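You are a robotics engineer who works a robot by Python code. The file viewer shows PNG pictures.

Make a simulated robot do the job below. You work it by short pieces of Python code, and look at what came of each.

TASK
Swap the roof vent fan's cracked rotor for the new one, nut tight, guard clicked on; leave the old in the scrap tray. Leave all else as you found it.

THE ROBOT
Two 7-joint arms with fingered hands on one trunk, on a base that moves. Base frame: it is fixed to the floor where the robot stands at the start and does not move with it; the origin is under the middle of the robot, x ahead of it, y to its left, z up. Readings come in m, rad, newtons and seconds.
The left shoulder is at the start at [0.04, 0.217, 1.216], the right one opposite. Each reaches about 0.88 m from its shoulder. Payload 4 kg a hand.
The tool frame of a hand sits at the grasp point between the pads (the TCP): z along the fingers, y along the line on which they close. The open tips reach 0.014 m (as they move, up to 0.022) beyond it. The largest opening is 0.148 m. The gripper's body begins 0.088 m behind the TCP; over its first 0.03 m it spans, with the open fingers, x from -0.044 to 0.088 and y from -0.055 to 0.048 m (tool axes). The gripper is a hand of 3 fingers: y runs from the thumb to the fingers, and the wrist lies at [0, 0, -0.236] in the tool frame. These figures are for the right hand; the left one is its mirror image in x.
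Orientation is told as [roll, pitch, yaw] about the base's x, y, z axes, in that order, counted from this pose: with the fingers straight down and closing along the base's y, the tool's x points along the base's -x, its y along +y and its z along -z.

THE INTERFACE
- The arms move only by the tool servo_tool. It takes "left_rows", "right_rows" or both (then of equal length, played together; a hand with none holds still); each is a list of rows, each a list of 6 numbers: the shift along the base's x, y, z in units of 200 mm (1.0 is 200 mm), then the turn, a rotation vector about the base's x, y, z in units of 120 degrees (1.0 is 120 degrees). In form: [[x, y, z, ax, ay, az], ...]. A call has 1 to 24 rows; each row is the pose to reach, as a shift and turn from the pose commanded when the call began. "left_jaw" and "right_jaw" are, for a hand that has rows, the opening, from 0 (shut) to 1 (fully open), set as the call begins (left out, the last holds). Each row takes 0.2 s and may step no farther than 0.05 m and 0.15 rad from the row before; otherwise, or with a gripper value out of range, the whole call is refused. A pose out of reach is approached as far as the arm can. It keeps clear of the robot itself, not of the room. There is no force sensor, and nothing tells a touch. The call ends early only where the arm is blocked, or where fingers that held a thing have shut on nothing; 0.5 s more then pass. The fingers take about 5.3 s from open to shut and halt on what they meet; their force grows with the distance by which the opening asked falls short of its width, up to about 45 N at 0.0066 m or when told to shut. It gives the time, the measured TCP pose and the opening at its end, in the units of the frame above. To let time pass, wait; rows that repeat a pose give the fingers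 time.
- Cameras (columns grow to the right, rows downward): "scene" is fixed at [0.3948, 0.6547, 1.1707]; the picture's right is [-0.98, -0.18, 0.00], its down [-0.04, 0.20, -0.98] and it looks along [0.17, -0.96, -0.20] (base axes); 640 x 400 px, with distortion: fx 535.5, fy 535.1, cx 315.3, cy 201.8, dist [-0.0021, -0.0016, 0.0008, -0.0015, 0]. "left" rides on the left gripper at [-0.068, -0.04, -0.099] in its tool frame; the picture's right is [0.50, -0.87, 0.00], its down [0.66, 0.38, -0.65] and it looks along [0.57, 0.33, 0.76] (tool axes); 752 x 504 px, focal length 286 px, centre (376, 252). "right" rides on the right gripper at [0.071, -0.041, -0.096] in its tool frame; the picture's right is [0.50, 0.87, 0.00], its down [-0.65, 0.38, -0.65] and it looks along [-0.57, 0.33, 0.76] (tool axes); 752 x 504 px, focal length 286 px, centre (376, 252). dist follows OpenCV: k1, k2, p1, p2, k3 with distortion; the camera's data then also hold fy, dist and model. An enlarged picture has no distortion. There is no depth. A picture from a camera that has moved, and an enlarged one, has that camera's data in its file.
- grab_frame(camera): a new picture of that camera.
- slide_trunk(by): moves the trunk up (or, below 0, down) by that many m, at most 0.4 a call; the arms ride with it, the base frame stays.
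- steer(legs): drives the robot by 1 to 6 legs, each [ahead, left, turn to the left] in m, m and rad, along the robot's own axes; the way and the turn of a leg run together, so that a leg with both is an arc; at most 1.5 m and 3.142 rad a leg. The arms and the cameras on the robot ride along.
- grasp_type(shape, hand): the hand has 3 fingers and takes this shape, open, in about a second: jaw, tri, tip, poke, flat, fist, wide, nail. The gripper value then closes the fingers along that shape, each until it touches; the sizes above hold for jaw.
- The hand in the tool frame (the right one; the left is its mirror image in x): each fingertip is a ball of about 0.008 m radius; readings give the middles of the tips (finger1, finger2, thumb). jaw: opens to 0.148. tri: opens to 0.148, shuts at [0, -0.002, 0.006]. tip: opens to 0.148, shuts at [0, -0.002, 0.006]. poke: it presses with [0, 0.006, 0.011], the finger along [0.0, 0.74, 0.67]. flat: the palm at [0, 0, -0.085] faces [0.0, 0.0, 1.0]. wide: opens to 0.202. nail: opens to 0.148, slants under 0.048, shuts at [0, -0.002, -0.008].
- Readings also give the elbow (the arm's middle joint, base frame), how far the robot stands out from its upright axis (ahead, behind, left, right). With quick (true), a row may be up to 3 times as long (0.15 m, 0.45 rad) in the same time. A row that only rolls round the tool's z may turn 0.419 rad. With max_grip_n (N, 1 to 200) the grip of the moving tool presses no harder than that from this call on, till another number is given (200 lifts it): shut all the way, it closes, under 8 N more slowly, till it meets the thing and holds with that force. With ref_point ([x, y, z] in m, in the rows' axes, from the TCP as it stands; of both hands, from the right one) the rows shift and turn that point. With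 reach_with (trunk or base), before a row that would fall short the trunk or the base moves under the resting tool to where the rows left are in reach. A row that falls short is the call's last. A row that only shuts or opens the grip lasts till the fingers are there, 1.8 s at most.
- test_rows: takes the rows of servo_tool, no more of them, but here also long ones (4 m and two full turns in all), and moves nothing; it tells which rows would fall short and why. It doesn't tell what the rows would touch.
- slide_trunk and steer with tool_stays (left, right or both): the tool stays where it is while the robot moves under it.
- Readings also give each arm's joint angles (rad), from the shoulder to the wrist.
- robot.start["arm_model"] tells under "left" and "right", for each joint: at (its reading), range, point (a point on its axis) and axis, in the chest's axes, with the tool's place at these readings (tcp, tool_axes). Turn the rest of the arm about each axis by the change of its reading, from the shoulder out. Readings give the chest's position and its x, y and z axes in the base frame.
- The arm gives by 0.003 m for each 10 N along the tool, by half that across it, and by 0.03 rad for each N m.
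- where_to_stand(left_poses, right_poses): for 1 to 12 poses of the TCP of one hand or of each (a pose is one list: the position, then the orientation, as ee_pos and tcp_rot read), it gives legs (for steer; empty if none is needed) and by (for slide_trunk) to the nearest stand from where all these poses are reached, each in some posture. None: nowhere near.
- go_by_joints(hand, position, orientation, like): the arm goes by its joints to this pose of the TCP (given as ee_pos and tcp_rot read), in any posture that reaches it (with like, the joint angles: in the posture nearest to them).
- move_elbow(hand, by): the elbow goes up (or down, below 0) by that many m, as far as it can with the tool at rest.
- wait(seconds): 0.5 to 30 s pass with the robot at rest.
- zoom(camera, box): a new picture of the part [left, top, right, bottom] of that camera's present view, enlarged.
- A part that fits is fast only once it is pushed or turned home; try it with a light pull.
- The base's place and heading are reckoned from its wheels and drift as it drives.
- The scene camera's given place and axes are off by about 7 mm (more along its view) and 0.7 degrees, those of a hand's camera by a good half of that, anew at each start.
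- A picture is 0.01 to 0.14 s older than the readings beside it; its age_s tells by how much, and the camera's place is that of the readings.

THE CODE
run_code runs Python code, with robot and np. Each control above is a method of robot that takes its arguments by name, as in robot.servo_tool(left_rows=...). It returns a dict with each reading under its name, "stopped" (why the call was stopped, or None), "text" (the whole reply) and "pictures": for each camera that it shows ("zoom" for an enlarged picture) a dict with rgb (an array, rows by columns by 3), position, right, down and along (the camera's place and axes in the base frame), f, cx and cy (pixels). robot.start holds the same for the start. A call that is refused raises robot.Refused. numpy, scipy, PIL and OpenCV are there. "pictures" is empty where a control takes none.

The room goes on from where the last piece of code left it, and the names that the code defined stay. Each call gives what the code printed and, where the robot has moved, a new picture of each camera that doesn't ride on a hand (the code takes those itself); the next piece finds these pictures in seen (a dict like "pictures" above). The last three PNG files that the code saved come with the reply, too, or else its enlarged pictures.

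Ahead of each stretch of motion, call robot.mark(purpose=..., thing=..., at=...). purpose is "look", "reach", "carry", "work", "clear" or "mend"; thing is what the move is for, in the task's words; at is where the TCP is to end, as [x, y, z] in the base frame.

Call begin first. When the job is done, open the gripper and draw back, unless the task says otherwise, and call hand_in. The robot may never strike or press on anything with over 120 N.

Request:
begin()

```text
The code runs in /workdir/runs/start0.
time: 0.0
left_ee_pos: [0.4289, 0.1416, 1.0176]
left_tcp_rot: [0.0, 0.0, 0.0]
left_grip_width: 0.148
left_shape: jaw
left_fingertips: [[-0.0706, 0.0405, 0.0056], [0.0711, 0.0413, 0.0059], [-0.0002, -0.0822, 0.0063]]
left_joint angles: [1.545, 0.634, -1.403, 2.046, -2.253, 2.124, -0.887]
left_elbow: [0.3502, 0.4098, 1.2119]
right_ee_pos: [0.379, -0.2488, 1.0698]
right_tcp_rot: [0.003, 0.0, 0.0]
right_grip_width: 0.1478
right_shape: jaw
right_fingertips: [[0.0714, 0.0406, 0.0059], [-0.0702, 0.0412, 0.0056], [0.0004, -0.0818, 0.0061]]
right_joint angles: [1.752, 0.97, -1.457, 2.225, -2.059, 2.122, 2.119]
right_elbow: [0.2682, -0.501, 1.2582]
trunk travel left (down, up): [-0.387, 0.119]
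robot x, y, heading: [0.0006, -0.0041, 0.0]
stands out: [0.524, 0.276, 0.475, 0.568]
chest position: [0.0051, 0.0001, 1.2151]
chest axes: [[1.0, 0.0, -0.0042], [0.0, 1.0, 0.0005], [0.0042, -0.0005, 1.0]]
at 0 s; pictures: scene
```

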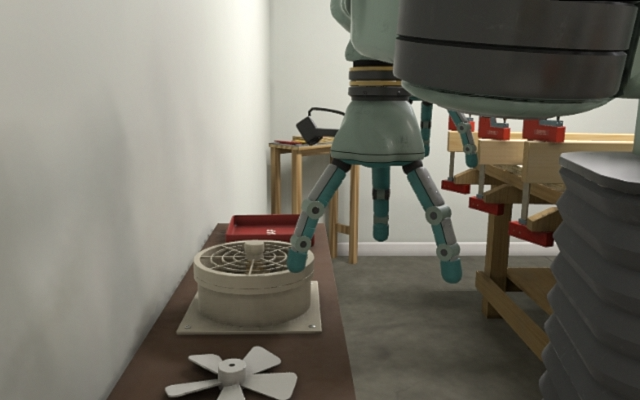

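```python
from PIL import Image
import json
def save(p,name):
    Image.fromarray(np.asarray(p['rgb']).astype(np.uint8)).save(name)
print(robot.start.keys())
print(robot.start['arm_model'])
r=robot.grab_frame(camera='left'); L0=r['pictures']['left']; save(L0,'l0.png')
r=robot.grab_frame(camera='right'); R0=r['pictures']['right']; save(R0,'r0.png')
r=robot.zoom(camera='scene',box=[150,200,350,400]); Z0=r['pictures']['zoom']; save(Z0,'z0.png')
for p in (L0,R0,Z0): print({k:v for k,v in p.items() if k!='rgb'}, p['rgb'].shape)
```

```text
dict_keys(['stopped', 'text', 'time', 'left_ee_pos', 'left_tcp_rot', 'left_grip_width', 'left_shape', 'left_fingertips', 'left_joint angles', 'left_elbow', 'right_ee_pos', 'right_tcp_rot', 'right_grip_width', 'right_shape', 'right_fingertips', 'right_joint angles', 'right_elbow', 'trunk travel left (down, up)', 'robot x, y, heading', 'stands out', 'chest position', 'chest axes', 'pictures', 'arm_model'])
{'left': {'at': [1.54462, 0.63373, -1.40272, 2.04535, -2.25322, 2.12389, -0.88733], 'range': [[-1.15192, 2.96706], [-0.40143, 2.56563], [-2.56563, 2.56563], [0.03491, 2.51327], [-2.86234, 2.86234], [-2.86234, 2.86234], [-3.00197, 3.00197]], 'point': [[0.0348, 0.1471, 0.0009], [0.0348, 0.2172, 0.0009], [0.1231, 0.2821, -0.0011], [0.3467, 0.4096, -0.0011], [0.3901, 0.3277, 0.0136], [0.4192, 0.1431, 0.0411], [0.4196, 0.143, -0.0139]], 'axis': [[0.0, -1.0, 0.0005], [0.0219, 0.0005, 0.9998], [-0.8056, -0.5922, 0.018], [0.0774, -0.1353, -0.9878], [-0.1544, 0.9772, -0.1459], [0.5424, 0.6727, 0.5032], [-0.007, 0.0012, 1.0]], 'slides': [False, False, False, False, False, False, False], 'tcp': [0.4209, 0.1428, -0.1945], 'tool_axes': [[-1.0, -0.0012, -0.007], [-0.0012, 1.0, -0.0012], [0.007, -0.0012, -1.0]]}, 'right': {'at': [1.75266, 0.97058, -1.457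, 2.22582, -2.05931, 2.12215, 2.119], 'range': [[-1.15192, 2.96706], [-0.40143, 2.56563], [-2.56563, 2.56563], [0.03491, 2.51327], [-2.86234, 2.86234], [-2.86234, 2.86234], [-3.00197, 3.00197]], 'point': [[0.0348, -0.1458, 0.0011], [0.0348, -0.2159, 0.0011], [0.0957, -0.3063, 0.0126], [0.2612, -0.5004, 0.0473], [0.314, -0.4256, 0.0675], [0.3677, -0.2465, 0.0948], [0.3681, -0.2466, 0.0398]], 'axis': [[0.0, -1.0, 0.0005], [0.1849, -0.0005, -0.9827], [0.5551, -0.8252, 0.1049], [-0.2758, -0.0636, 0.9591], [0.2843, 0.9478, 0.1446], [-0.4479, 0.7389, -0.5035], [0.0073, 0.0, -1.0]], 'slides': [False, False, False, False, False, False, False], 'tcp': [0.3694, -0.2466, -0.1409], 'tool_axes': [[-1.0, -0.0003, -0.0073], [-0.0003, 1.0, 0.0], [0.0073, 0.0, -1.0]]}}
{'position': array([0.4997, 0.1007, 1.1151]), 'right': array([-0.4986, -0.8668,  0.0018]), 'down': array([-0.655 ,  0.3782,  0.6542]), 'along': array([-0.5678,  0.3249, -0.7563]), 'f': 286.1, 'cx': 376.0, 'cy': 252.0, 'age_s': 0.115} (504, 752, 3)
{'position': array([ 0.3077, -0.2891,  1.1666]), 'right': array([-4.997e-01,  8.662e-01,  6.000e-04]), 'down': array([0.6549, 0.3773, 0.6547]), 'along': array([ 0.5669,  0.3276, -0.7558]), 'f': 286.1, 'cx': 376.0, 'cy': 252.0, 'age_s': 0.112} (504, 752, 3)
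{'position': array([0.3948, 0.6547, 1.1707]), 'right': array([-0.984 , -0.1782,  0.    ]), 'down': array([-0.0357,  0.1971, -0.9797]), 'along': array([ 0.1746, -0.964 , -0.2004]), 'f': 1061.5, 'cx': 449.0, 'cy': 3.7, 'age_s': 0.124} (397, 640, 3)
at 0 s; pictures: l0.png, r0.png, z0.png
```

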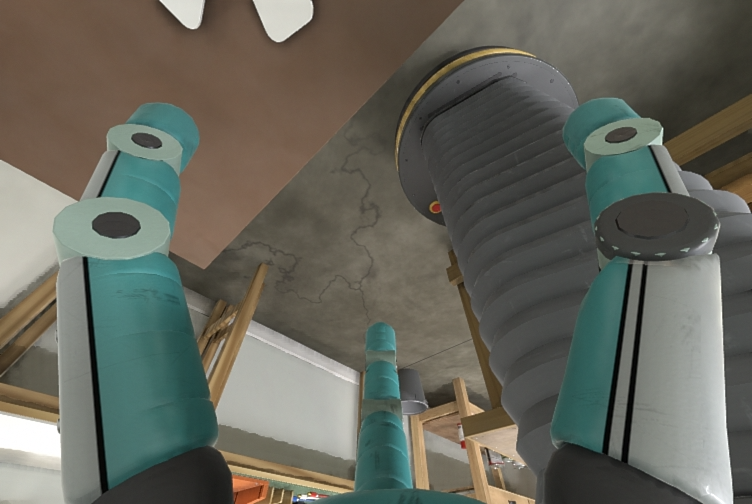

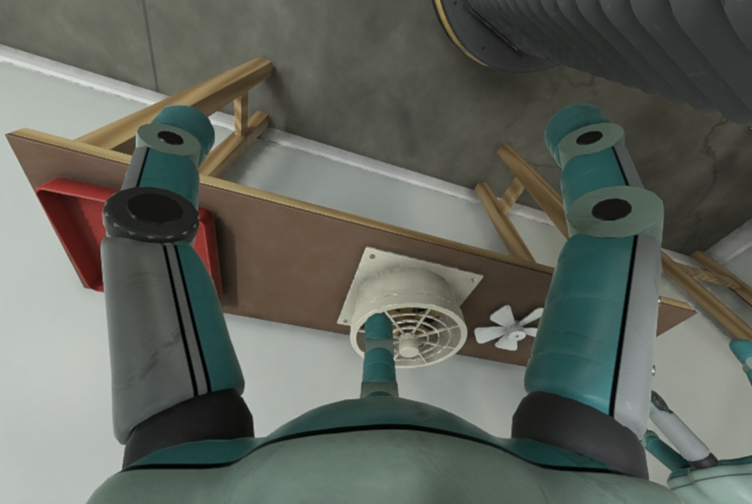

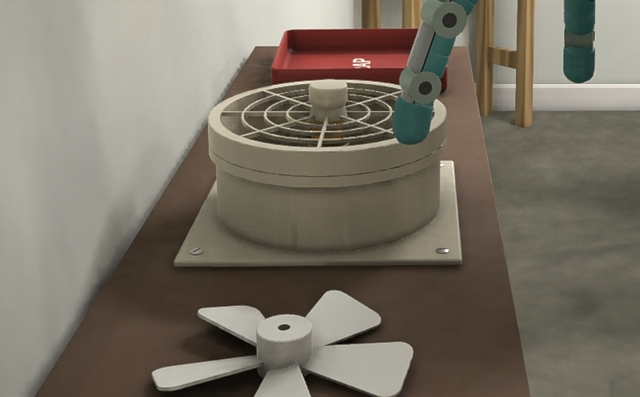

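```python
r=robot.zoom(camera='scene',box=[185,225,325,335]); Z1=r['pictures']['zoom']; save(Z1,'z1.png')
r=robot.zoom(camera='right',box=[330,235,490,375]); Z2=r['pictures']['zoom']; save(Z2,'z2.png')
r=robot.zoom(camera='right',box=[460,290,560,370]); Z3=r['pictures']['zoom']; save(Z3,'z3.png')
for p in (Z1,Z2,Z3): print({k:v for k,v in p.items() if k!='rgb'}, p['rgb'].shape)
```

```text
{'position': array([0.3948, 0.6547, 1.1707]), 'right': array([-0.984 , -0.1782,  0.    ]), 'down': array([-0.0357,  0.1971, -0.9797]), 'along': array([ 0.1746, -0.964 , -0.2004]), 'f': 1931.4, 'cx': 537.2, 'cy': -83.9, 'age_s': 0.124} (397, 640, 3)
{'position': array([ 0.3077, -0.2891,  1.1666]), 'right': array([-4.997e-01,  8.662e-01,  6.000e-04]), 'down': array([0.6549, 0.3773, 0.6547]), 'along': array([ 0.5669,  0.3276, -0.7558]), 'f': 1030.1, 'cx': 253.6, 'cy': 61.2, 'age_s': 0.112} (504, 752, 3)
{'position': array([ 0.3077, -0.2891,  1.1666]), 'right': array([-4.997e-01,  8.662e-01,  6.000e-04]), 'down': array([0.6549, 0.3773, 0.6547]), 'along': array([ 0.5669,  0.3276, -0.7558]), 'f': 1802.6, 'cx': -468.2, 'cy': -239.4, 'age_s': 0.112} (504, 752, 3)
at 0 s; pictures: z1.png, z2.png, z3.png
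```

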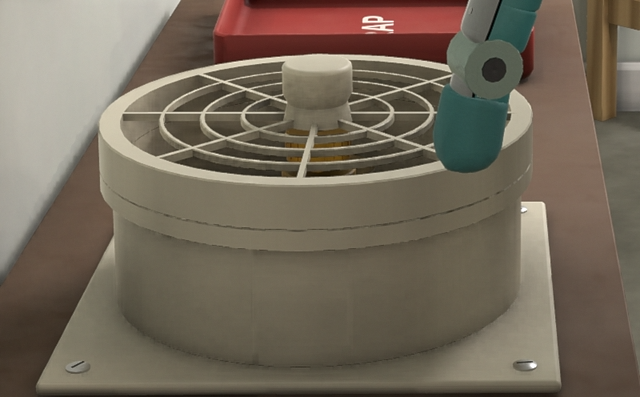

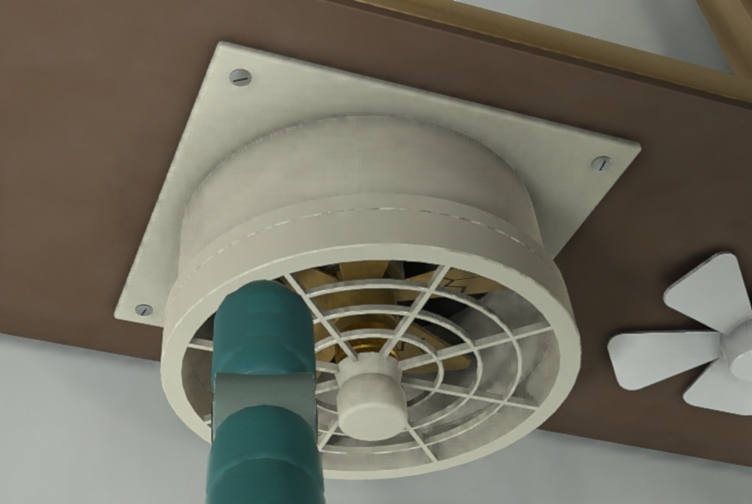

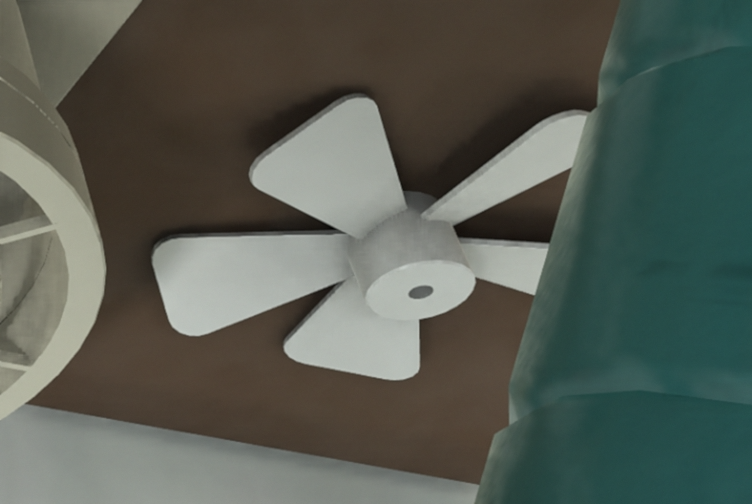

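```python
np.set_printoptions(precision=4,suppress=True)
def ray(p,u,v):
    d=np.array(p['along'])+np.array(p['right'])*(u-p['cx'])/p['f']+np.array(p['down'])*(v-p['cy'])/p.get('fy',p['f'])
    return np.array(p['position']),d/np.linalg.norm(d)
def tri(*obs):
    A=np.zeros((3,3));b=np.zeros(3);rs=[]
    for p,u,v in obs:
        o,d=ray(p,u,v);M=np.eye(3)-np.outer(d,d);A+=M;b+=M@o;rs.append((o,M))
    x=np.linalg.solve(A,b)
    return x,[round(float(np.linalg.norm(M@(x-o))),4) for o,M in rs]
def onz(p,u,v,z):
    o,d=ray(p,u,v);return o+d*(z-o[2])/d[2]
def proj(p,x):
    d=np.array(x)-np.array(p['position']);z=d@p['along']
    return np.array([p['cx']+p['f']*(d@p['right'])/z,p['cy']+p.get('fy',p['f'])*(d@p['down'])/z])
print('knob top',tri((Z1,317,62),(Z2,373,421)))
print('screw near+y',tri((Z1,525,366),(Z2,601,164)))
print('screw near-y',tri((Z1,522,210),(Z2,240,77)))
print('corner near+y',tri((Z1,561,388),(Z2,641,147)))
print('corner near-y',tri((Z1,545,203),(Z2,220,42)))
print('hub top',tri((Z0,284,327),(Z3,421,292)))
print(robot.start['pictures']['scene'].keys())
```

```text
knob top (array([ 0.6111, -0.0612,  0.9555]), [0.0046, 0.0046])
screw near+y (array([0.5151, 0.0009, 0.8634]), [0.0031, 0.0031])
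screw near-y (array([ 0.5471, -0.1583,  0.8646]), [0.0024, 0.0024])
corner near+y (array([0.5002, 0.0107, 0.8608]), [0.0029, 0.0029])
corner near-y (array([ 0.5382, -0.1728,  0.8625]), [0.0036, 0.0036])
hub top (array([0.573 , 0.1526, 0.8821]), [0.0042, 0.0042])
dict_keys(['position', 'right', 'down', 'along', 'f', 'cx', 'cy', 'fy', 'dist', 'model', 'age_s', 'rgb'])
at 0 s; pictures: none, as the robot has not moved
```

```python
S0=robot.start['pictures']['scene']
zt=0.857
for uv in [(8,134),(200,177),(380,224),(553,267),(695,311),(660,334),(340,333),(235,314),(85,288)]:
    print('R',uv,onz(R0,*uv,zt))
for uv in [(465,0),(205,268),(0,160),(330,138)]:
    print('L',uv,onz(L0,*uv,zt))
for uv in [(355,398),(325,223),(218,223),(107,398)]:
    print('S',uv,onz(S0,*uv,zt))
r=robot.zoom(camera='right',box=[10,140,250,320]); Z4=r['pictures']['zoom']; save(Z4,'z4.png')
r=robot.zoom(camera='scene',box=[210,195,330,265]); Z5=r['pictures']['zoom']; save(Z5,'z5.png')
r=robot.zoom(camera='scene',box=[225,235,285,285]); Z6=r['pictures']['zoom']; save(Z6,'z6.png')
```

```text
R (8, 134) [ 0.591  -0.5732  0.857 ]
R (200, 177) [ 0.5422 -0.3906  0.857 ]
R (380, 224) [ 0.4949 -0.1748  0.857 ]
R (553, 267) [0.4331 0.0901 0.857 ]
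R (695, 311) [0.38   0.3955 0.857 ]
R (660, 334) [0.4487 0.4176 0.857 ]
R (340, 333) [ 0.7501 -0.1125  0.857 ]
R (235, 314) [ 0.7891 -0.2979  0.857 ]
R (85, 288) [ 0.8394 -0.5215  0.857 ]
L (465, 0) [0.4714 0.0469 0.857 ]
L (205, 268) [0.39   0.4101 0.857 ]
L (0, 160) [0.5791 0.4583 0.857 ]
L (330, 138) [0.4422 0.1803 0.857 ]
S (355, 398) [0.4444 0.1474 0.857 ]
S (325, 223) [ 0.5985 -0.6035  0.857 ]
S (218, 223) [ 0.8564 -0.5568  0.857 ]
S (107, 398) [0.6999 0.1937 0.857 ]
at 0 s; pictures: z4.png, z5.png, z6.png
```

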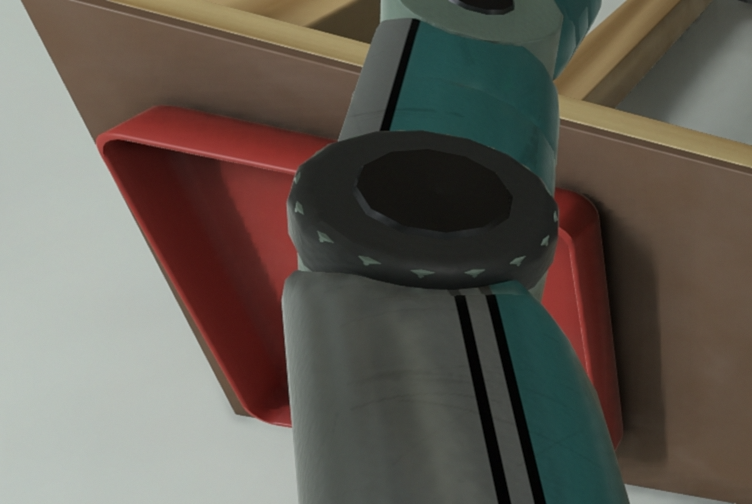

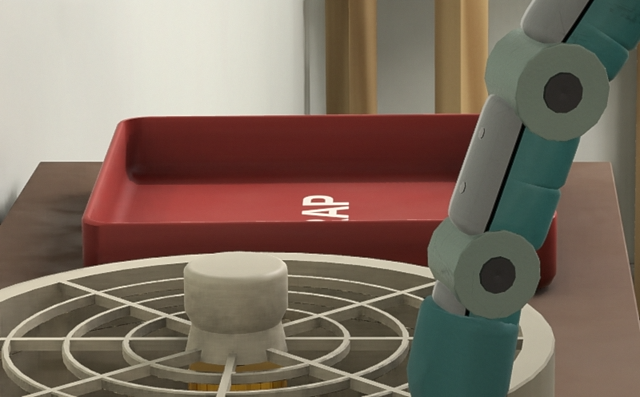

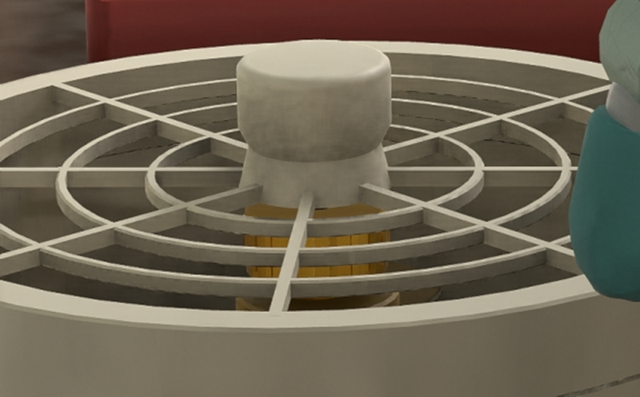

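```python
print('tray far-left rim corner',tri((Z5,120,120),(Z4,258,420)))
print('tray near rim corner', onz(Z4,100,147,0.885), onz(Z4,570,235,0.885), onz(Z5,85,222,0.885), onz(Z5,557,218,0.885))
r=robot.where_to_stand(left_poses=[[0.611,-0.061,0.945,0,0,0],[0.611,-0.061,1.03,0,0,0],[0.524,0.326,0.89,0,0,0]],
  right_poses=[[0.611,-0.061,0.90,0,0,0],[0.611,-0.061,1.0,0,0,0],[0.70,-0.43,0.885,0,0,0],[0.70,-0.43,0.98,0,0,0],[0.573,0.153,0.875,0,0,0],[0.573,0.153,0.98,0,0,0]])
print(r['text'])
```

```text
tray far-left rim corner (array([ 0.7933, -0.4917,  0.8893]), [0.0048, 0.0048])
tray near rim corner [ 0.631  -0.5355  0.885 ] [ 0.5836 -0.3685  0.885 ] [ 0.7642 -0.358   0.885 ] [ 0.5868 -0.3962  0.885 ]
legs: [[0.225, 0.0, 0.0], [0.0, 0.0, 0.262]]
by: -0.1
at 0 s; pictures: scene
```

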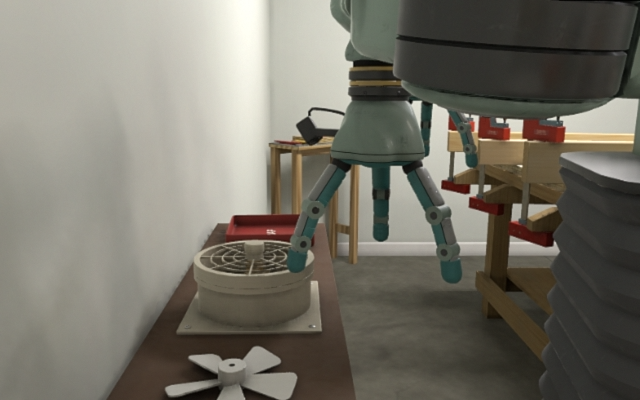

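```python
from scipy.spatial.transform import Rotation as Rot
from scipy.optimize import least_squares
AM=robot.start['arm_model']
R_down=np.diag([-1.,1,-1])
def Rtool(rpy): return Rot.from_euler('xyz',rpy).as_matrix()@R_down
def fk(hand,q):
    m=AM[hand];T=np.eye(4);pts=[]
    for i in range(7):
        p=np.array(m['point'][i]);a=np.array(m['axis'][i]);a=a/np.linalg.norm(a)
        pts.append(T[:3,:3]@p+T[:3,3])
        R=Rot.from_rotvec(a*(q[i]-m['at'][i])).as_matrix()
        Ti=np.eye(4);Ti[:3,:3]=R;Ti[:3,3]=p-R@p;T=T@Ti
    return T[:3,:3]@np.array(m['tcp'])+T[:3,3],T[:3,:3]@np.array(m['tool_axes']).T,np.array(pts)
def ik(hand,pos,R,q0,base=(0,0,0),cz=1.215):
    Rb=Rot.from_euler('z',base[2]).as_matrix();c=np.array([base[0],base[1],cz])+Rb@np.array([0.0045,0.004,0])
    pl=Rb.T@(np.array(pos)-c);Rl=Rb.T@R
    rg=np.array(AM[hand]['range'])
    def f(q):
        p,Rr,_=fk(hand,q)
        return np.r_[(p-pl)*10,Rot.from_matrix(Rr@Rl.T).as_rotvec()*3,0.01*(q-q0)]
    s=least_squares(f,np.clip(q0,rg[:,0]+1e-3,rg[:,1]-1e-3),bounds=(rg[:,0],rg[:,1]))
    p,Rr,pts=fk(hand,s.x)
    return s.x,np.linalg.norm(p-pl),np.linalg.norm(Rot.from_matrix(Rr@Rl.T).as_rotvec()),Rb@pts[3]+c
qL=np.array(robot.start['left_joint angles']);qR=np.array(robot.start['right_joint angles'])
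for base,cz in [((0.10,-0.08,0.21),1.215),((0.14,-0.08,0.21),1.215),((0.16,-0.06,0.21),1.215)]:
    print(base,cz)
    for hand,q0,ps in [('left',qL,[[0.611,-0.061,0.9],[0.611,-0.061,1.03],[0.524,0.326,0.89],[0.573,0.153,0.875]]),('right',qR,[[0.611,-0.061,0.90],[0.611,-0.061,1.0],[0.69,-0.44,0.885],[0.69,-0.44,0.98],[0.573,0.153,0.875],[0.573,0.153,0.98]])]:
        for p in ps:
            q,e,er,el=ik(hand,p,Rtool([0,0,0.21]),q0,base,cz)
            print(' ',hand,p,np.round(q,2),round(e,4),round(er,4),np.round(el,2))
```

```text
(0.1, -0.08, 0.21) 1.215
  left [0.611, -0.061, 0.9] [ 1.36 -0.06 -1.52  1.22 -2.4   1.9  -0.91] 0.0 0.0 [0.45 0.17 1.14]
  left [0.611, -0.061, 1.03] [ 1.61 -0.06 -1.46  1.24 -2.28  2.08 -0.97] 0.0 0.0 [0.46 0.17 1.23]
  left [0.524, 0.326, 0.89] [ 1.32  0.89 -1.5   1.69 -2.29  1.78 -1.32] 0.0 0.0 [0.28 0.45 1.16]
  left [0.573, 0.153, 0.875] [ 1.31  0.49 -1.51  1.61 -2.39  1.84 -1.03] 0.0 0.0 [0.38 0.35 1.13]
  right [0.611, -0.061, 0.9] [ 1.4   0.43 -1.57  1.64 -2.3   1.82  2.21] 0.0 0.0 [ 0.54 -0.33  1.16]
  right [0.611, -0.061, 1.0] [ 1.59  0.44 -1.54  1.67 -2.19  1.97  2.16] 0.0 0.0 [ 0.55 -0.33  1.22]
  right [0.69, -0.44, 0.885] [ 1.39  1.09 -1.62  1.36 -2.09  1.62  1.37] 0.0 0.0 [ 0.44 -0.54  1.18]
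  right [0.69, -0.44, 0.98] [ 1.62  1.11 -1.66  1.41 -2.13  1.86  1.27] 0.0 0.0 [ 0.43 -0.55  1.22]
  right [0.573, 0.153, 0.875] [ 1.36 -0.18 -1.6   1.02 -2.29  1.77  2.23] 0.0 0.0 [ 0.5  -0.12  1.14]
  right [0.573, 0.153, 0.98] [ 1.56 -0.16 -1.56  1.09 -2.21  1.92  2.2 ] 0.0 0.0 [ 0.51 -0.12  1.21]
(0.14, -0.08, 0.21) 1.215
  left [0.611, -0.061, 0.9] [ 1.34  0.   -1.52  1.44 -2.43  1.94 -0.78] 0.0 0.0 [0.49 0.19 1.14]
  left [0.611, -0.061, 1.03] [ 1.59 -0.   -1.44  1.46 -2.29  2.11 -0.83] 0.0 0.0 [0.5  0.19 1.23]
  left [0.524, 0.326, 0.89] [ 1.3   0.98 -1.5   1.85 -2.3   1.77 -1.25] 0.0 0.0 [0.29 0.47 1.16]
  left [0.573, 0.153, 0.875] [ 1.28  0.56 -1.51  1.8  -2.42  1.87 -0.93] 0.0 0.0 [0.4  0.37 1.13]
  right [0.611, -0.061, 0.9] [ 1.38  0.45 -1.57  1.8  -2.34  1.86  2.33] 0.0 0.0 [ 0.58 -0.34  1.15]
  right [0.611, -0.061, 1.0] [ 1.57  0.46 -1.51  1.83 -2.21  1.99  2.29] 0.0 0.0 [ 0.58 -0.34  1.22]
  right [0.69, -0.44, 0.885] [ 1.39  1.19 -1.64  1.56 -2.11  1.6   1.48] 0.0 0.0 [ 0.45 -0.57  1.19]
  right [0.69, -0.44, 0.98] [ 1.62  1.22 -1.65  1.6  -2.15  1.87  1.36] 0.0 0.0 [ 0.44 -0.57  1.22]
  right [0.573, 0.153, 0.875] [ 1.35 -0.15 -1.6   1.2  -2.34  1.81  2.37] 0.0 0.0 [ 0.55 -0.12  1.14]
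  right [0.573, 0.153, 0.98] [ 1.55 -0.14 -1.54  1.27 -2.24  1.95  2.34] 0.0 0.0 [ 0.56 -0.13  1.21]
(0.16, -0.06, 0.21) 1.215
  left [0.611, -0.061, 0.9] [ 1.33 -0.03 -1.52  1.49 -2.45  1.97 -0.71] 0.0 0.0 [0.51 0.2  1.13]
  left [0.611, -0.061, 1.03] [ 1.58 -0.03 -1.42  1.51 -2.3   2.13 -0.76] 0.0 0.0 [0.52 0.2  1.22]
  left [0.524, 0.326, 0.89] [ 1.29  1.   -1.5   1.96 -2.33  1.78 -1.16] 0.0 0.0 [0.3  0.49 1.16]
  left [0.573, 0.153, 0.875] [ 1.27  0.54 -1.51  1.88 -2.45  1.89 -0.85] 0.0 0.0 [0.43 0.39 1.12]
  right [0.611, -0.061, 0.9] [ 1.36  0.51 -1.56  1.91 -2.36  1.87  2.38] 0.0 0.0 [ 0.59 -0.34  1.15]
  right [0.611, -0.061, 1.0] [ 1.56  0.51 -1.5   1.94 -2.21  2.01  2.34] 0.0 0.0 [ 0.6  -0.34  1.22]
  right [0.69, -0.44, 0.885] [ 1.39  1.26 -1.65  1.62 -2.1   1.58  1.47] 0.0 0.0 [ 0.45 -0.56  1.19]
  right [0.69, -0.44, 0.98] [ 1.62  1.29 -1.65  1.66 -2.16  1.88  1.34] 0.0 0.0 [ 0.44 -0.57  1.22]
  right [0.573, 0.153, 0.875] [ 1.33 -0.09 -1.6   1.37 -2.38  1.84  2.46] 0.0 0.0 [ 0.57 -0.13  1.13]
  right [0.573, 0.153, 0.98] [ 1.53 -0.08 -1.53  1.43 -2.26  1.97  2.43] 0.0 0.0 [ 0.58 -0.13  1.21]
at 0 s; pictures: none, as the robot has not moved
```

```python
robot.mark(purpose='reach',thing='guard of the roof vent fan',at=[0.51,0.152,1.018])
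st=robot.steer(legs=[[0.111,-0.088,0.21]])
print(st['text'])
def cam(c,name=None):
    r=robot.grab_frame(camera=c);p=r['pictures'][c];p['st']={k:v for k,v in r.items() if k not in('pictures','text')};p['cam']=c
    if name: save(p,name)
    return p
def zoom(c,box,name=None):
    r=robot.zoom(camera=c,box=[int(round(b)) for b in box]);p=r['pictures']['zoom'];p['st']={k:v for k,v in r.items() if k not in('pictures','text')};p['cam']=c
    if name: save(p,name)
    return p
L1=cam('left','l1.png');R1=cam('right','r1.png');S1=cam('scene')
print(L1['st'])
```

```text
time: 2.2
left_ee_pos: [0.5103, 0.1552, 1.0175]
left_tcp_rot: [0.0, 0.002, 0.213]
left_grip_width: 0.148
left_shape: jaw
left_fingertips: [[-0.0706, 0.0405, 0.0056], [0.0711, 0.0413, 0.0059], [-0.0002, -0.0822, 0.0063]]
left_joint angles: [1.545, 0.634, -1.403, 2.046, -2.253, 2.124, -0.888]
left_elbow: [0.3791, 0.3999, 1.212]
right_ee_pos: [0.5415, -0.2366, 1.0698]
right_tcp_rot: [0.001, 0.002, 0.212]
right_grip_width: 0.1478
right_shape: jaw
right_fingertips: [[0.0714, 0.0406, 0.0059], [-0.0702, 0.0412, 0.0056], [0.0004, -0.0818, 0.0061]]
right_joint angles: [1.752, 0.972, -1.456, 2.227, -2.058, 2.122, 2.119]
right_elbow: [0.4869, -0.5092, 1.2596]
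trunk travel left (down, up): [-0.387, 0.119]
robot x, y, heading: [0.1216, -0.0724, 0.212]
stands out: [0.523, 0.276, 0.476, 0.568]
chest position: [0.126, -0.073, 1.2144]
chest axes: [[0.9776, 0.2104, -0.0035], [-0.2104, 0.9776, 0.0002], [0.0034, 0.0006, 1.0]]
{'stopped': None, 'taken': ''}
at 2 s; pictures: scene, l1.png, r1.png
```

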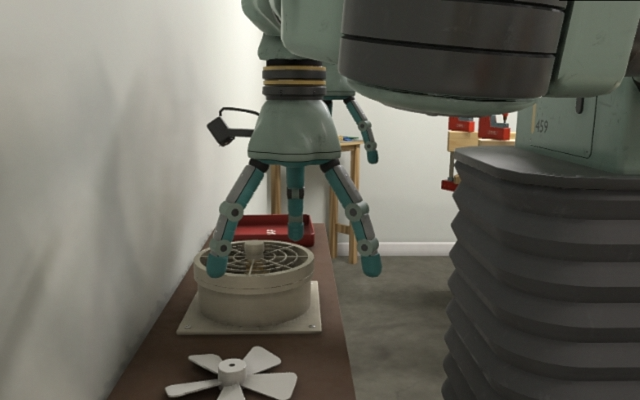

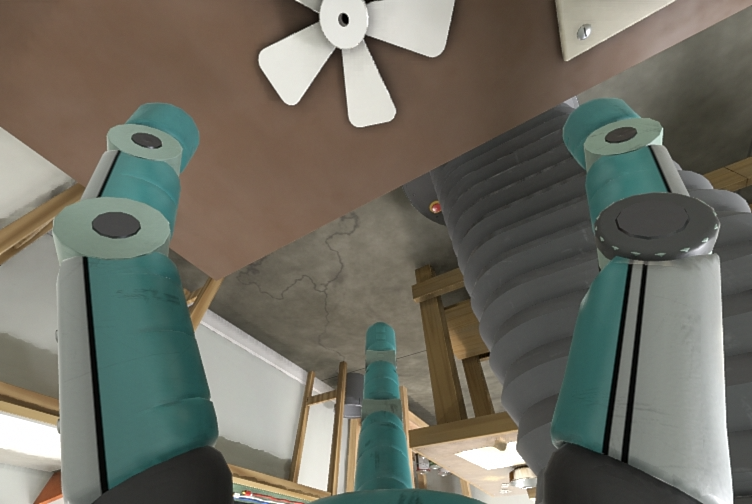

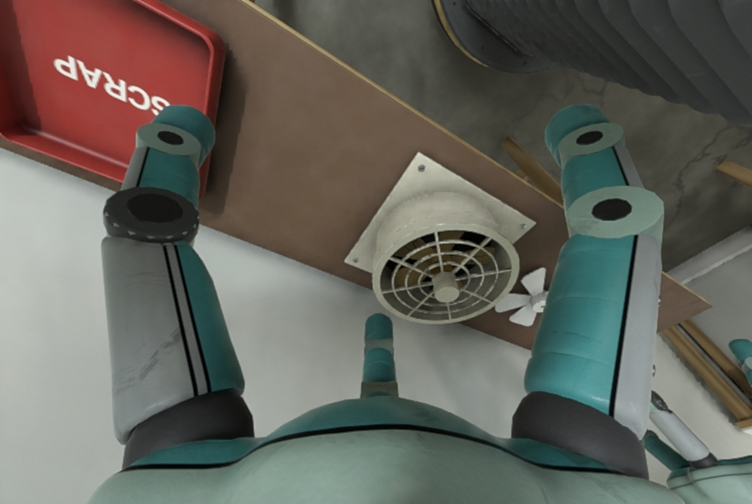

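```python
st1=st
Z7=zoom('right',[335,145,545,335],'z7.png')
Z8=zoom('right',[385,225,505,320],'z8.png')
Z9=zoom('left',[250,0,470,135],'z9.png')
```

```text
at 2 s; pictures: z7.png, z8.png, z9.png
```

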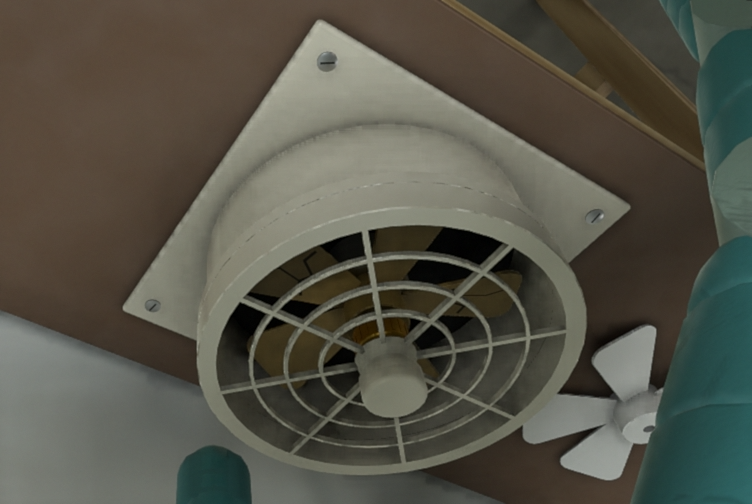

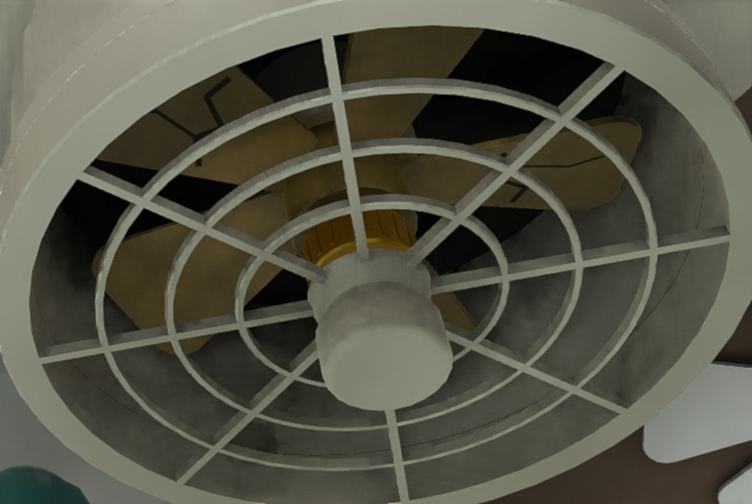

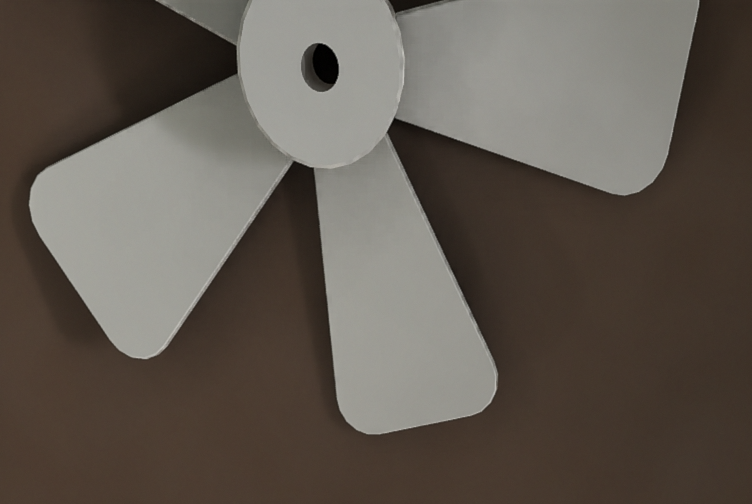

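```python
Z10=zoom('left',[540,0,630,70],'z10.png')
print('knob',tri((Z2,373,421),(Z7,395,396)),tri((Z1,317,62),(Z7,395,396)))
print('screw near+y',tri((Z2,601,164),(Z7,595,216)),tri((L1,584.5,31.5),(Z7,595,216)),tri((Z1,525,366),(Z7,595,216)))
print('screw near-y',tri((Z2,240,77),(Z7,327,61)),tri((Z1,522,210),(Z7,327,61)))
print('screw far-y',tri((Z2,144,311),(Z7,152.5,305)))
print('hub',tri((Z3,421,292),(Z7,649,429)),tri((Z9,320,67),(Z7,649,429)),tri((Z9,320,67),(Z0,284,327)))
for z in (0.855,0.86,0.865):
    a,b,c=onz(Z7,595,216,z),onz(Z7,327,61,z),onz(Z7,152.5,305,z)
    print(z,a,b,c,(a+c)/2,np.linalg.norm(a-b),np.linalg.norm(b-c))
for z in (0.945,0.95,0.955): print(onz(Z7,395,396,z))
# finger tips projected
def tips(st,h): 
    R=Rtool(st[h+'_tcp_rot']);return [np.array(st[h+'_ee_pos'])+R@np.array(t) for t in st[h+'_fingertips']]
print([proj(L1,t) for t in tips(st,'left')]);print([proj(R1,t) for t in tips(st,'right')]);print([proj(S1,t) for t in tips(st,'left')],[proj(S1,t) for t in tips(st,'right')])
print([proj(R1,t) for t in tips(st,'left')])
Z11=zoom('scene',[190,150,400,290],'z11.png')
print([proj(Z11,t) for t in tips(st,'left')],[proj(Z11,t) for t in tips(st,'right')])
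```

```text
knob (array([ 0.6162, -0.0557,  0.9455]), [0.001, 0.001]) (array([ 0.6128, -0.0664,  0.956 ]), [0.003, 0.003])
screw near+y (array([0.5155, 0.0047, 0.8565]), [0.0011, 0.0011]) (array([ 0.5211, -0.0039,  0.8616]), [0.0065, 0.0065]) (array([ 0.5166, -0.0027,  0.8631]), [0.0019, 0.0019])
screw near-y (array([ 0.5513, -0.156 ,  0.8547]), [0.0015, 0.0015]) (array([ 0.5493, -0.1619,  0.8646]), [0.0004, 0.0004])
screw far-y (array([ 0.7132, -0.1205,  0.8549]), [0.0018, 0.0018])
hub (array([0.5741, 0.1598, 0.8741]), [0.0008, 0.0008]) (array([0.5795, 0.154 , 0.8758]), [0.0063, 0.0063]) (array([0.5816, 0.1505, 0.883 ]), [0.0043, 0.0043])
0.855 [0.5156 0.0045 0.855 ] [ 0.5511 -0.1578  0.855 ] [ 0.7125 -0.1226  0.855 ] [ 0.614 -0.059  0.855] 0.16615094241803433 0.16519578158700066
0.86 [ 0.515  -0.0002  0.86  ] [ 0.55   -0.1599  0.86  ] [ 0.7088 -0.1253  0.86  ] [ 0.6119 -0.0628  0.86  ] 0.16349167637421175 0.16255180300846342
0.865 [ 0.5145 -0.005   0.865 ] [ 0.5489 -0.1621  0.865 ] [ 0.7051 -0.128   0.865 ] [ 0.6098 -0.0665  0.865 ] 0.16083241033038917 0.1599078244299263
[ 0.616  -0.0568  0.945 ]
[ 0.613  -0.0621  0.95  ]
[ 0.61   -0.0674  0.955 ]
[array([181.5419, 147.3393]), array([375.4407, 337.1416]), array([570.5454, 145.1532])]
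[array([572.0844, 151.1769]), array([378.2095, 338.8917]), array([186.1952, 151.3646])]
[array([213.0908, 268.9954]), array([366.9931, 267.6186]), array([291.225, 234.242])] [array([369.0416, 159.422 ]), array([281.616 , 159.8101]), array([321.9249, 151.6837])]
[array([609.5653, 404.3044]), array([739.0101, 356.7618]), array([603.8187, 356.5251])]
[array([ 87.884 , 337.2472]), array([523.5239, 333.3472]), array([309.0527, 238.7998])] [array([529.3223,  26.8541]), array([281.8532,  27.9535]), array([395.9526,   4.9335])]
at 2 s; pictures: z10.png, z11.png
```

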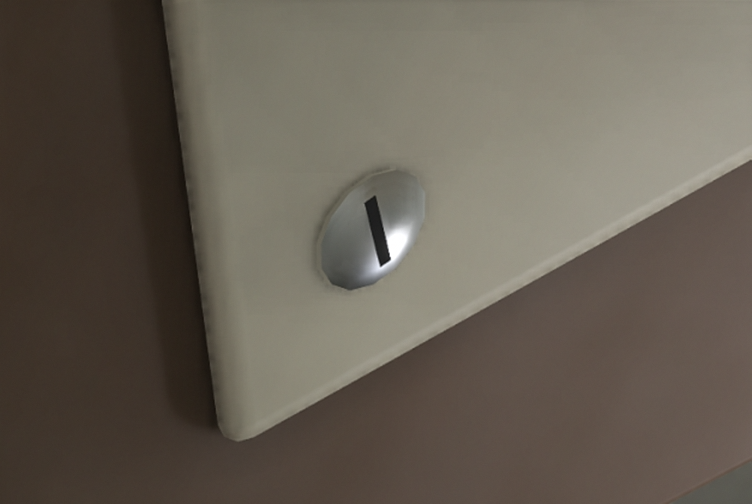

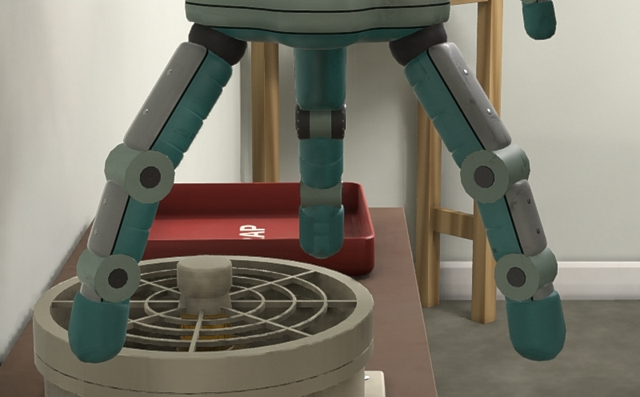

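```python
from scipy.spatial.transform import Slerp
def pose(h): return np.array(st[h+'_ee_pos']),Rtool(st[h+'_tcp_rot'])
def smooth_path(pts,rad=0.03):
    pts=[np.array(p,float) for p in pts];out=[pts[0]]
    for i in range(1,len(pts)-1):
        a,b,c=pts[i-1],pts[i],pts[i+1]
        la,lc=np.linalg.norm(a-b),np.linalg.norm(c-b)
        r=rad[i-1] if hasattr(rad,'__len__') else rad
        p0=b+(a-b)/la*min(r,la*0.5);p2=b+(c-b)/lc*min(r,lc*0.5)
        for t in np.linspace(0,1,12): out.append((1-t)**2*p0+2*t*(1-t)*b+t*t*p2)
    out.append(pts[-1]);out=np.array(out)
    s=np.r_[0,np.cumsum(np.linalg.norm(np.diff(out,axis=0),axis=1))]
    return out,s
def ease(n,f=0.3):
    t=(np.arange(n)+0.5)/n;v=np.minimum(1,np.minimum(t,1-t)/f+0.1);s=np.cumsum(v);return s/s[-1]
def mkrows(h,way,rpy=None,n=None,vmax=0.04,wmax=0.13,rad=0.03,rot_span=(0,1)):
    p0,R0=pose(h)
    P,s=smooth_path([p0]+list(way),rad)
    rv=np.zeros(3) if rpy is None else Rot.from_matrix(Rtool(rpy)@R0.T).as_rotvec()
    def build(n):
        e=ease(n);pos=np.array([np.interp(e*s[-1],s,P[:,k]) for k in range(3)]).T-p0
        er=np.clip((e-rot_span[0])/(rot_span[1]-rot_span[0]),0,1)
        return pos,er[:,None]*rv
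    if n is None:
        for n in range(2,25):
            pos,rot=build(n)
            if np.linalg.norm(np.diff(np.vstack([np.zeros(3),pos]),axis=0),axis=1).max()<=vmax and np.linalg.norm(np.diff(np.vstack([np.zeros(3),rot]),axis=0),axis=1).max()<=wmax: break
    pos,rot=build(n)
    return np.hstack([pos/0.2,rot/np.radians(120)]).tolist()
def show(h):
    print(h,'t',st['time'],'stopped',st['stopped'],'pos',st[h+'_ee_pos'],'rot',st[h+'_tcp_rot'],'w',st[h+'_grip_width'],'\n  tips',np.array(st[h+'_fingertips']).tolist(),'\n  q',st[h+'_joint angles'],'elbow',st[h+'_elbow'],'chest',st['chest position'])
def servo(**k):
    global st
    st=robot.servo_tool(**k)
    for h in('left','right'):
        if h+'_rows' in k: show(h)
    return st
_cam,_zoom=cam,zoom
def cam(c,name=None):
    p=_cam(c,name);p['st']={k:v for k,v in st.items() if k not in('pictures','text')};return p
def zoom(c,box,name=None):
    p=_zoom(c,box,name);p['st']={k:v for k,v in st.items() if k not in('pictures','text')};return p
robot.mark(purpose='reach',thing='guard',at=[0.613,-0.06,0.995])
rows=mkrows('left',[[0.613,-0.06,0.995]],[0,0,0.21],n=12)
servo(left_rows=rows,left_jaw=0.42)
print(st['text'])
L2=cam('left','l2.png');R2=cam('right');Z12=zoom('right',[335,200,560,400],'z12.png');Z13=zoom('scene',[185,165,345,290],'z13.png')
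```

```text
left t 5.9 stopped None pos [0.6099, -0.0623, 0.9955] rot [0.0, 0.002, 0.213] w 0.0618 
  tips [[-0.0339, 0.0193, 0.0056], [0.0342, 0.0194, 0.0059], [-0.0002, -0.0386, 0.0056]] 
  q [1.548, -0.021, -1.477, 1.4, -2.295, 2.039, -0.836] elbow [0.4769, 0.1859, 1.2093] chest [0.1261, -0.0753, 1.2144]
time: 5.9
left_ee_pos: [0.6099, -0.0623, 0.9955]
left_tcp_rot: [0.0, 0.002, 0.213]
left_grip_width: 0.0618
left_shape: jaw
left_fingertips: [[-0.0339, 0.0193, 0.0056], [0.0342, 0.0194, 0.0059], [-0.0002, -0.0386, 0.0056]]
left_joint angles: [1.548, -0.021, -1.477, 1.4, -2.295, 2.039, -0.836]
left_elbow: [0.4769, 0.1859, 1.2093]
right_ee_pos: [0.543, -0.2375, 1.0698]
right_tcp_rot: [0.001, 0.002, 0.212]
right_grip_width: 0.1478
right_shape: jaw
right_fingertips: [[0.0714, 0.0406, 0.0059], [-0.0702, 0.0412, 0.0056], [0.0004, -0.0818, 0.0061]]
right_joint angles: [1.756, 0.969, -1.456, 2.225, -2.056, 2.126, 2.121]
right_elbow: [0.4847, -0.5071, 1.2625]
left joints allow a turn about the tool's z of: [2.269, -4.189]
trunk travel left (down, up): [-0.387, 0.119]
robot x, y, heading: [0.1215, -0.0724, 0.212]
stands out: [0.576, 0.276, 0.276, 0.569]
chest position: [0.1261, -0.0753, 1.2144]
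chest axes: [[0.9776, 0.2103, -0.0045], [-0.2103, 0.9776, 0.0017], [0.0048, -0.0007, 1.0]]
at 6 s; pictures: scene, l2.png, z12.png, z13.png
```

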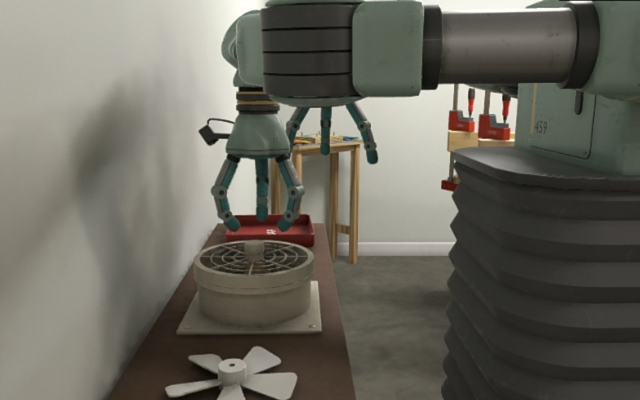

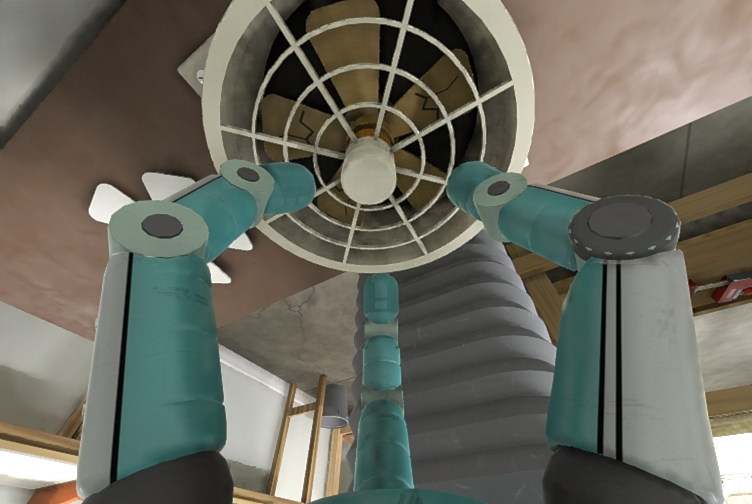

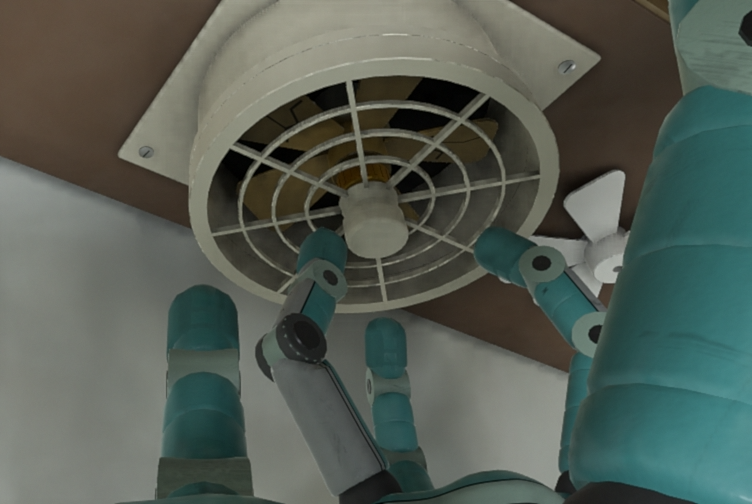

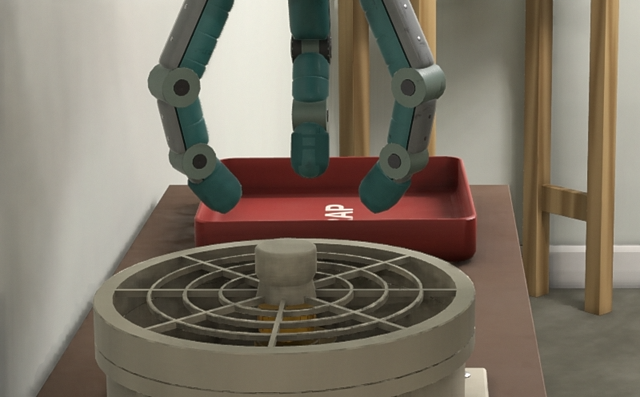

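```python
Z14=zoom('left',[170,0,570,280],'z14.png')
Z15=zoom('left',[290,100,470,240],'z15.png')
print([proj(Z13,t) for t in tips(st,'left')]);print([proj(Z12,t) for t in tips(st,'left')]);print([proj(L2,t) for t in tips(st,'left')])
for p in (L2,Z14,R2):
    h=p['cam'];P,R=pose(h)
    print(p['position'],R.T@(p['position']-P),R.T@p['right'],R.T@p['down'],R.T@p['along'])
```

```text
[array([212.2676, 190.4016]), array([367.7446, 189.5478]), array([298.5863, 159.9613])]
[array([384.1562, 361.9068]), array([495.8499, 279.2378]), array([324.7202, 281.4935])]
[array([294.4737, 200.3956]), array([376.3868, 294.4714]), array([456.8868, 201.3713])]
[ 0.6871 -0.0869  1.0928] [-0.0701 -0.0404 -0.0974] [ 0.4978 -0.8673  0.0014] [ 0.6564  0.3757 -0.6543] [0.5669 0.3267 0.7562]
[ 0.6871 -0.0869  1.0928] [-0.0701 -0.0404 -0.0974] [ 0.4978 -0.8673  0.0014] [ 0.6564  0.3757 -0.6543] [0.5669 0.3267 0.7562]
[ 0.4815 -0.2928  1.1667] [ 0.072  -0.041  -0.0968] [ 0.4995  0.8664 -0.0007] [-0.656   0.3777 -0.6534] [-0.5658  0.3268  0.757 ]
at 6 s; pictures: z14.png, z15.png
```

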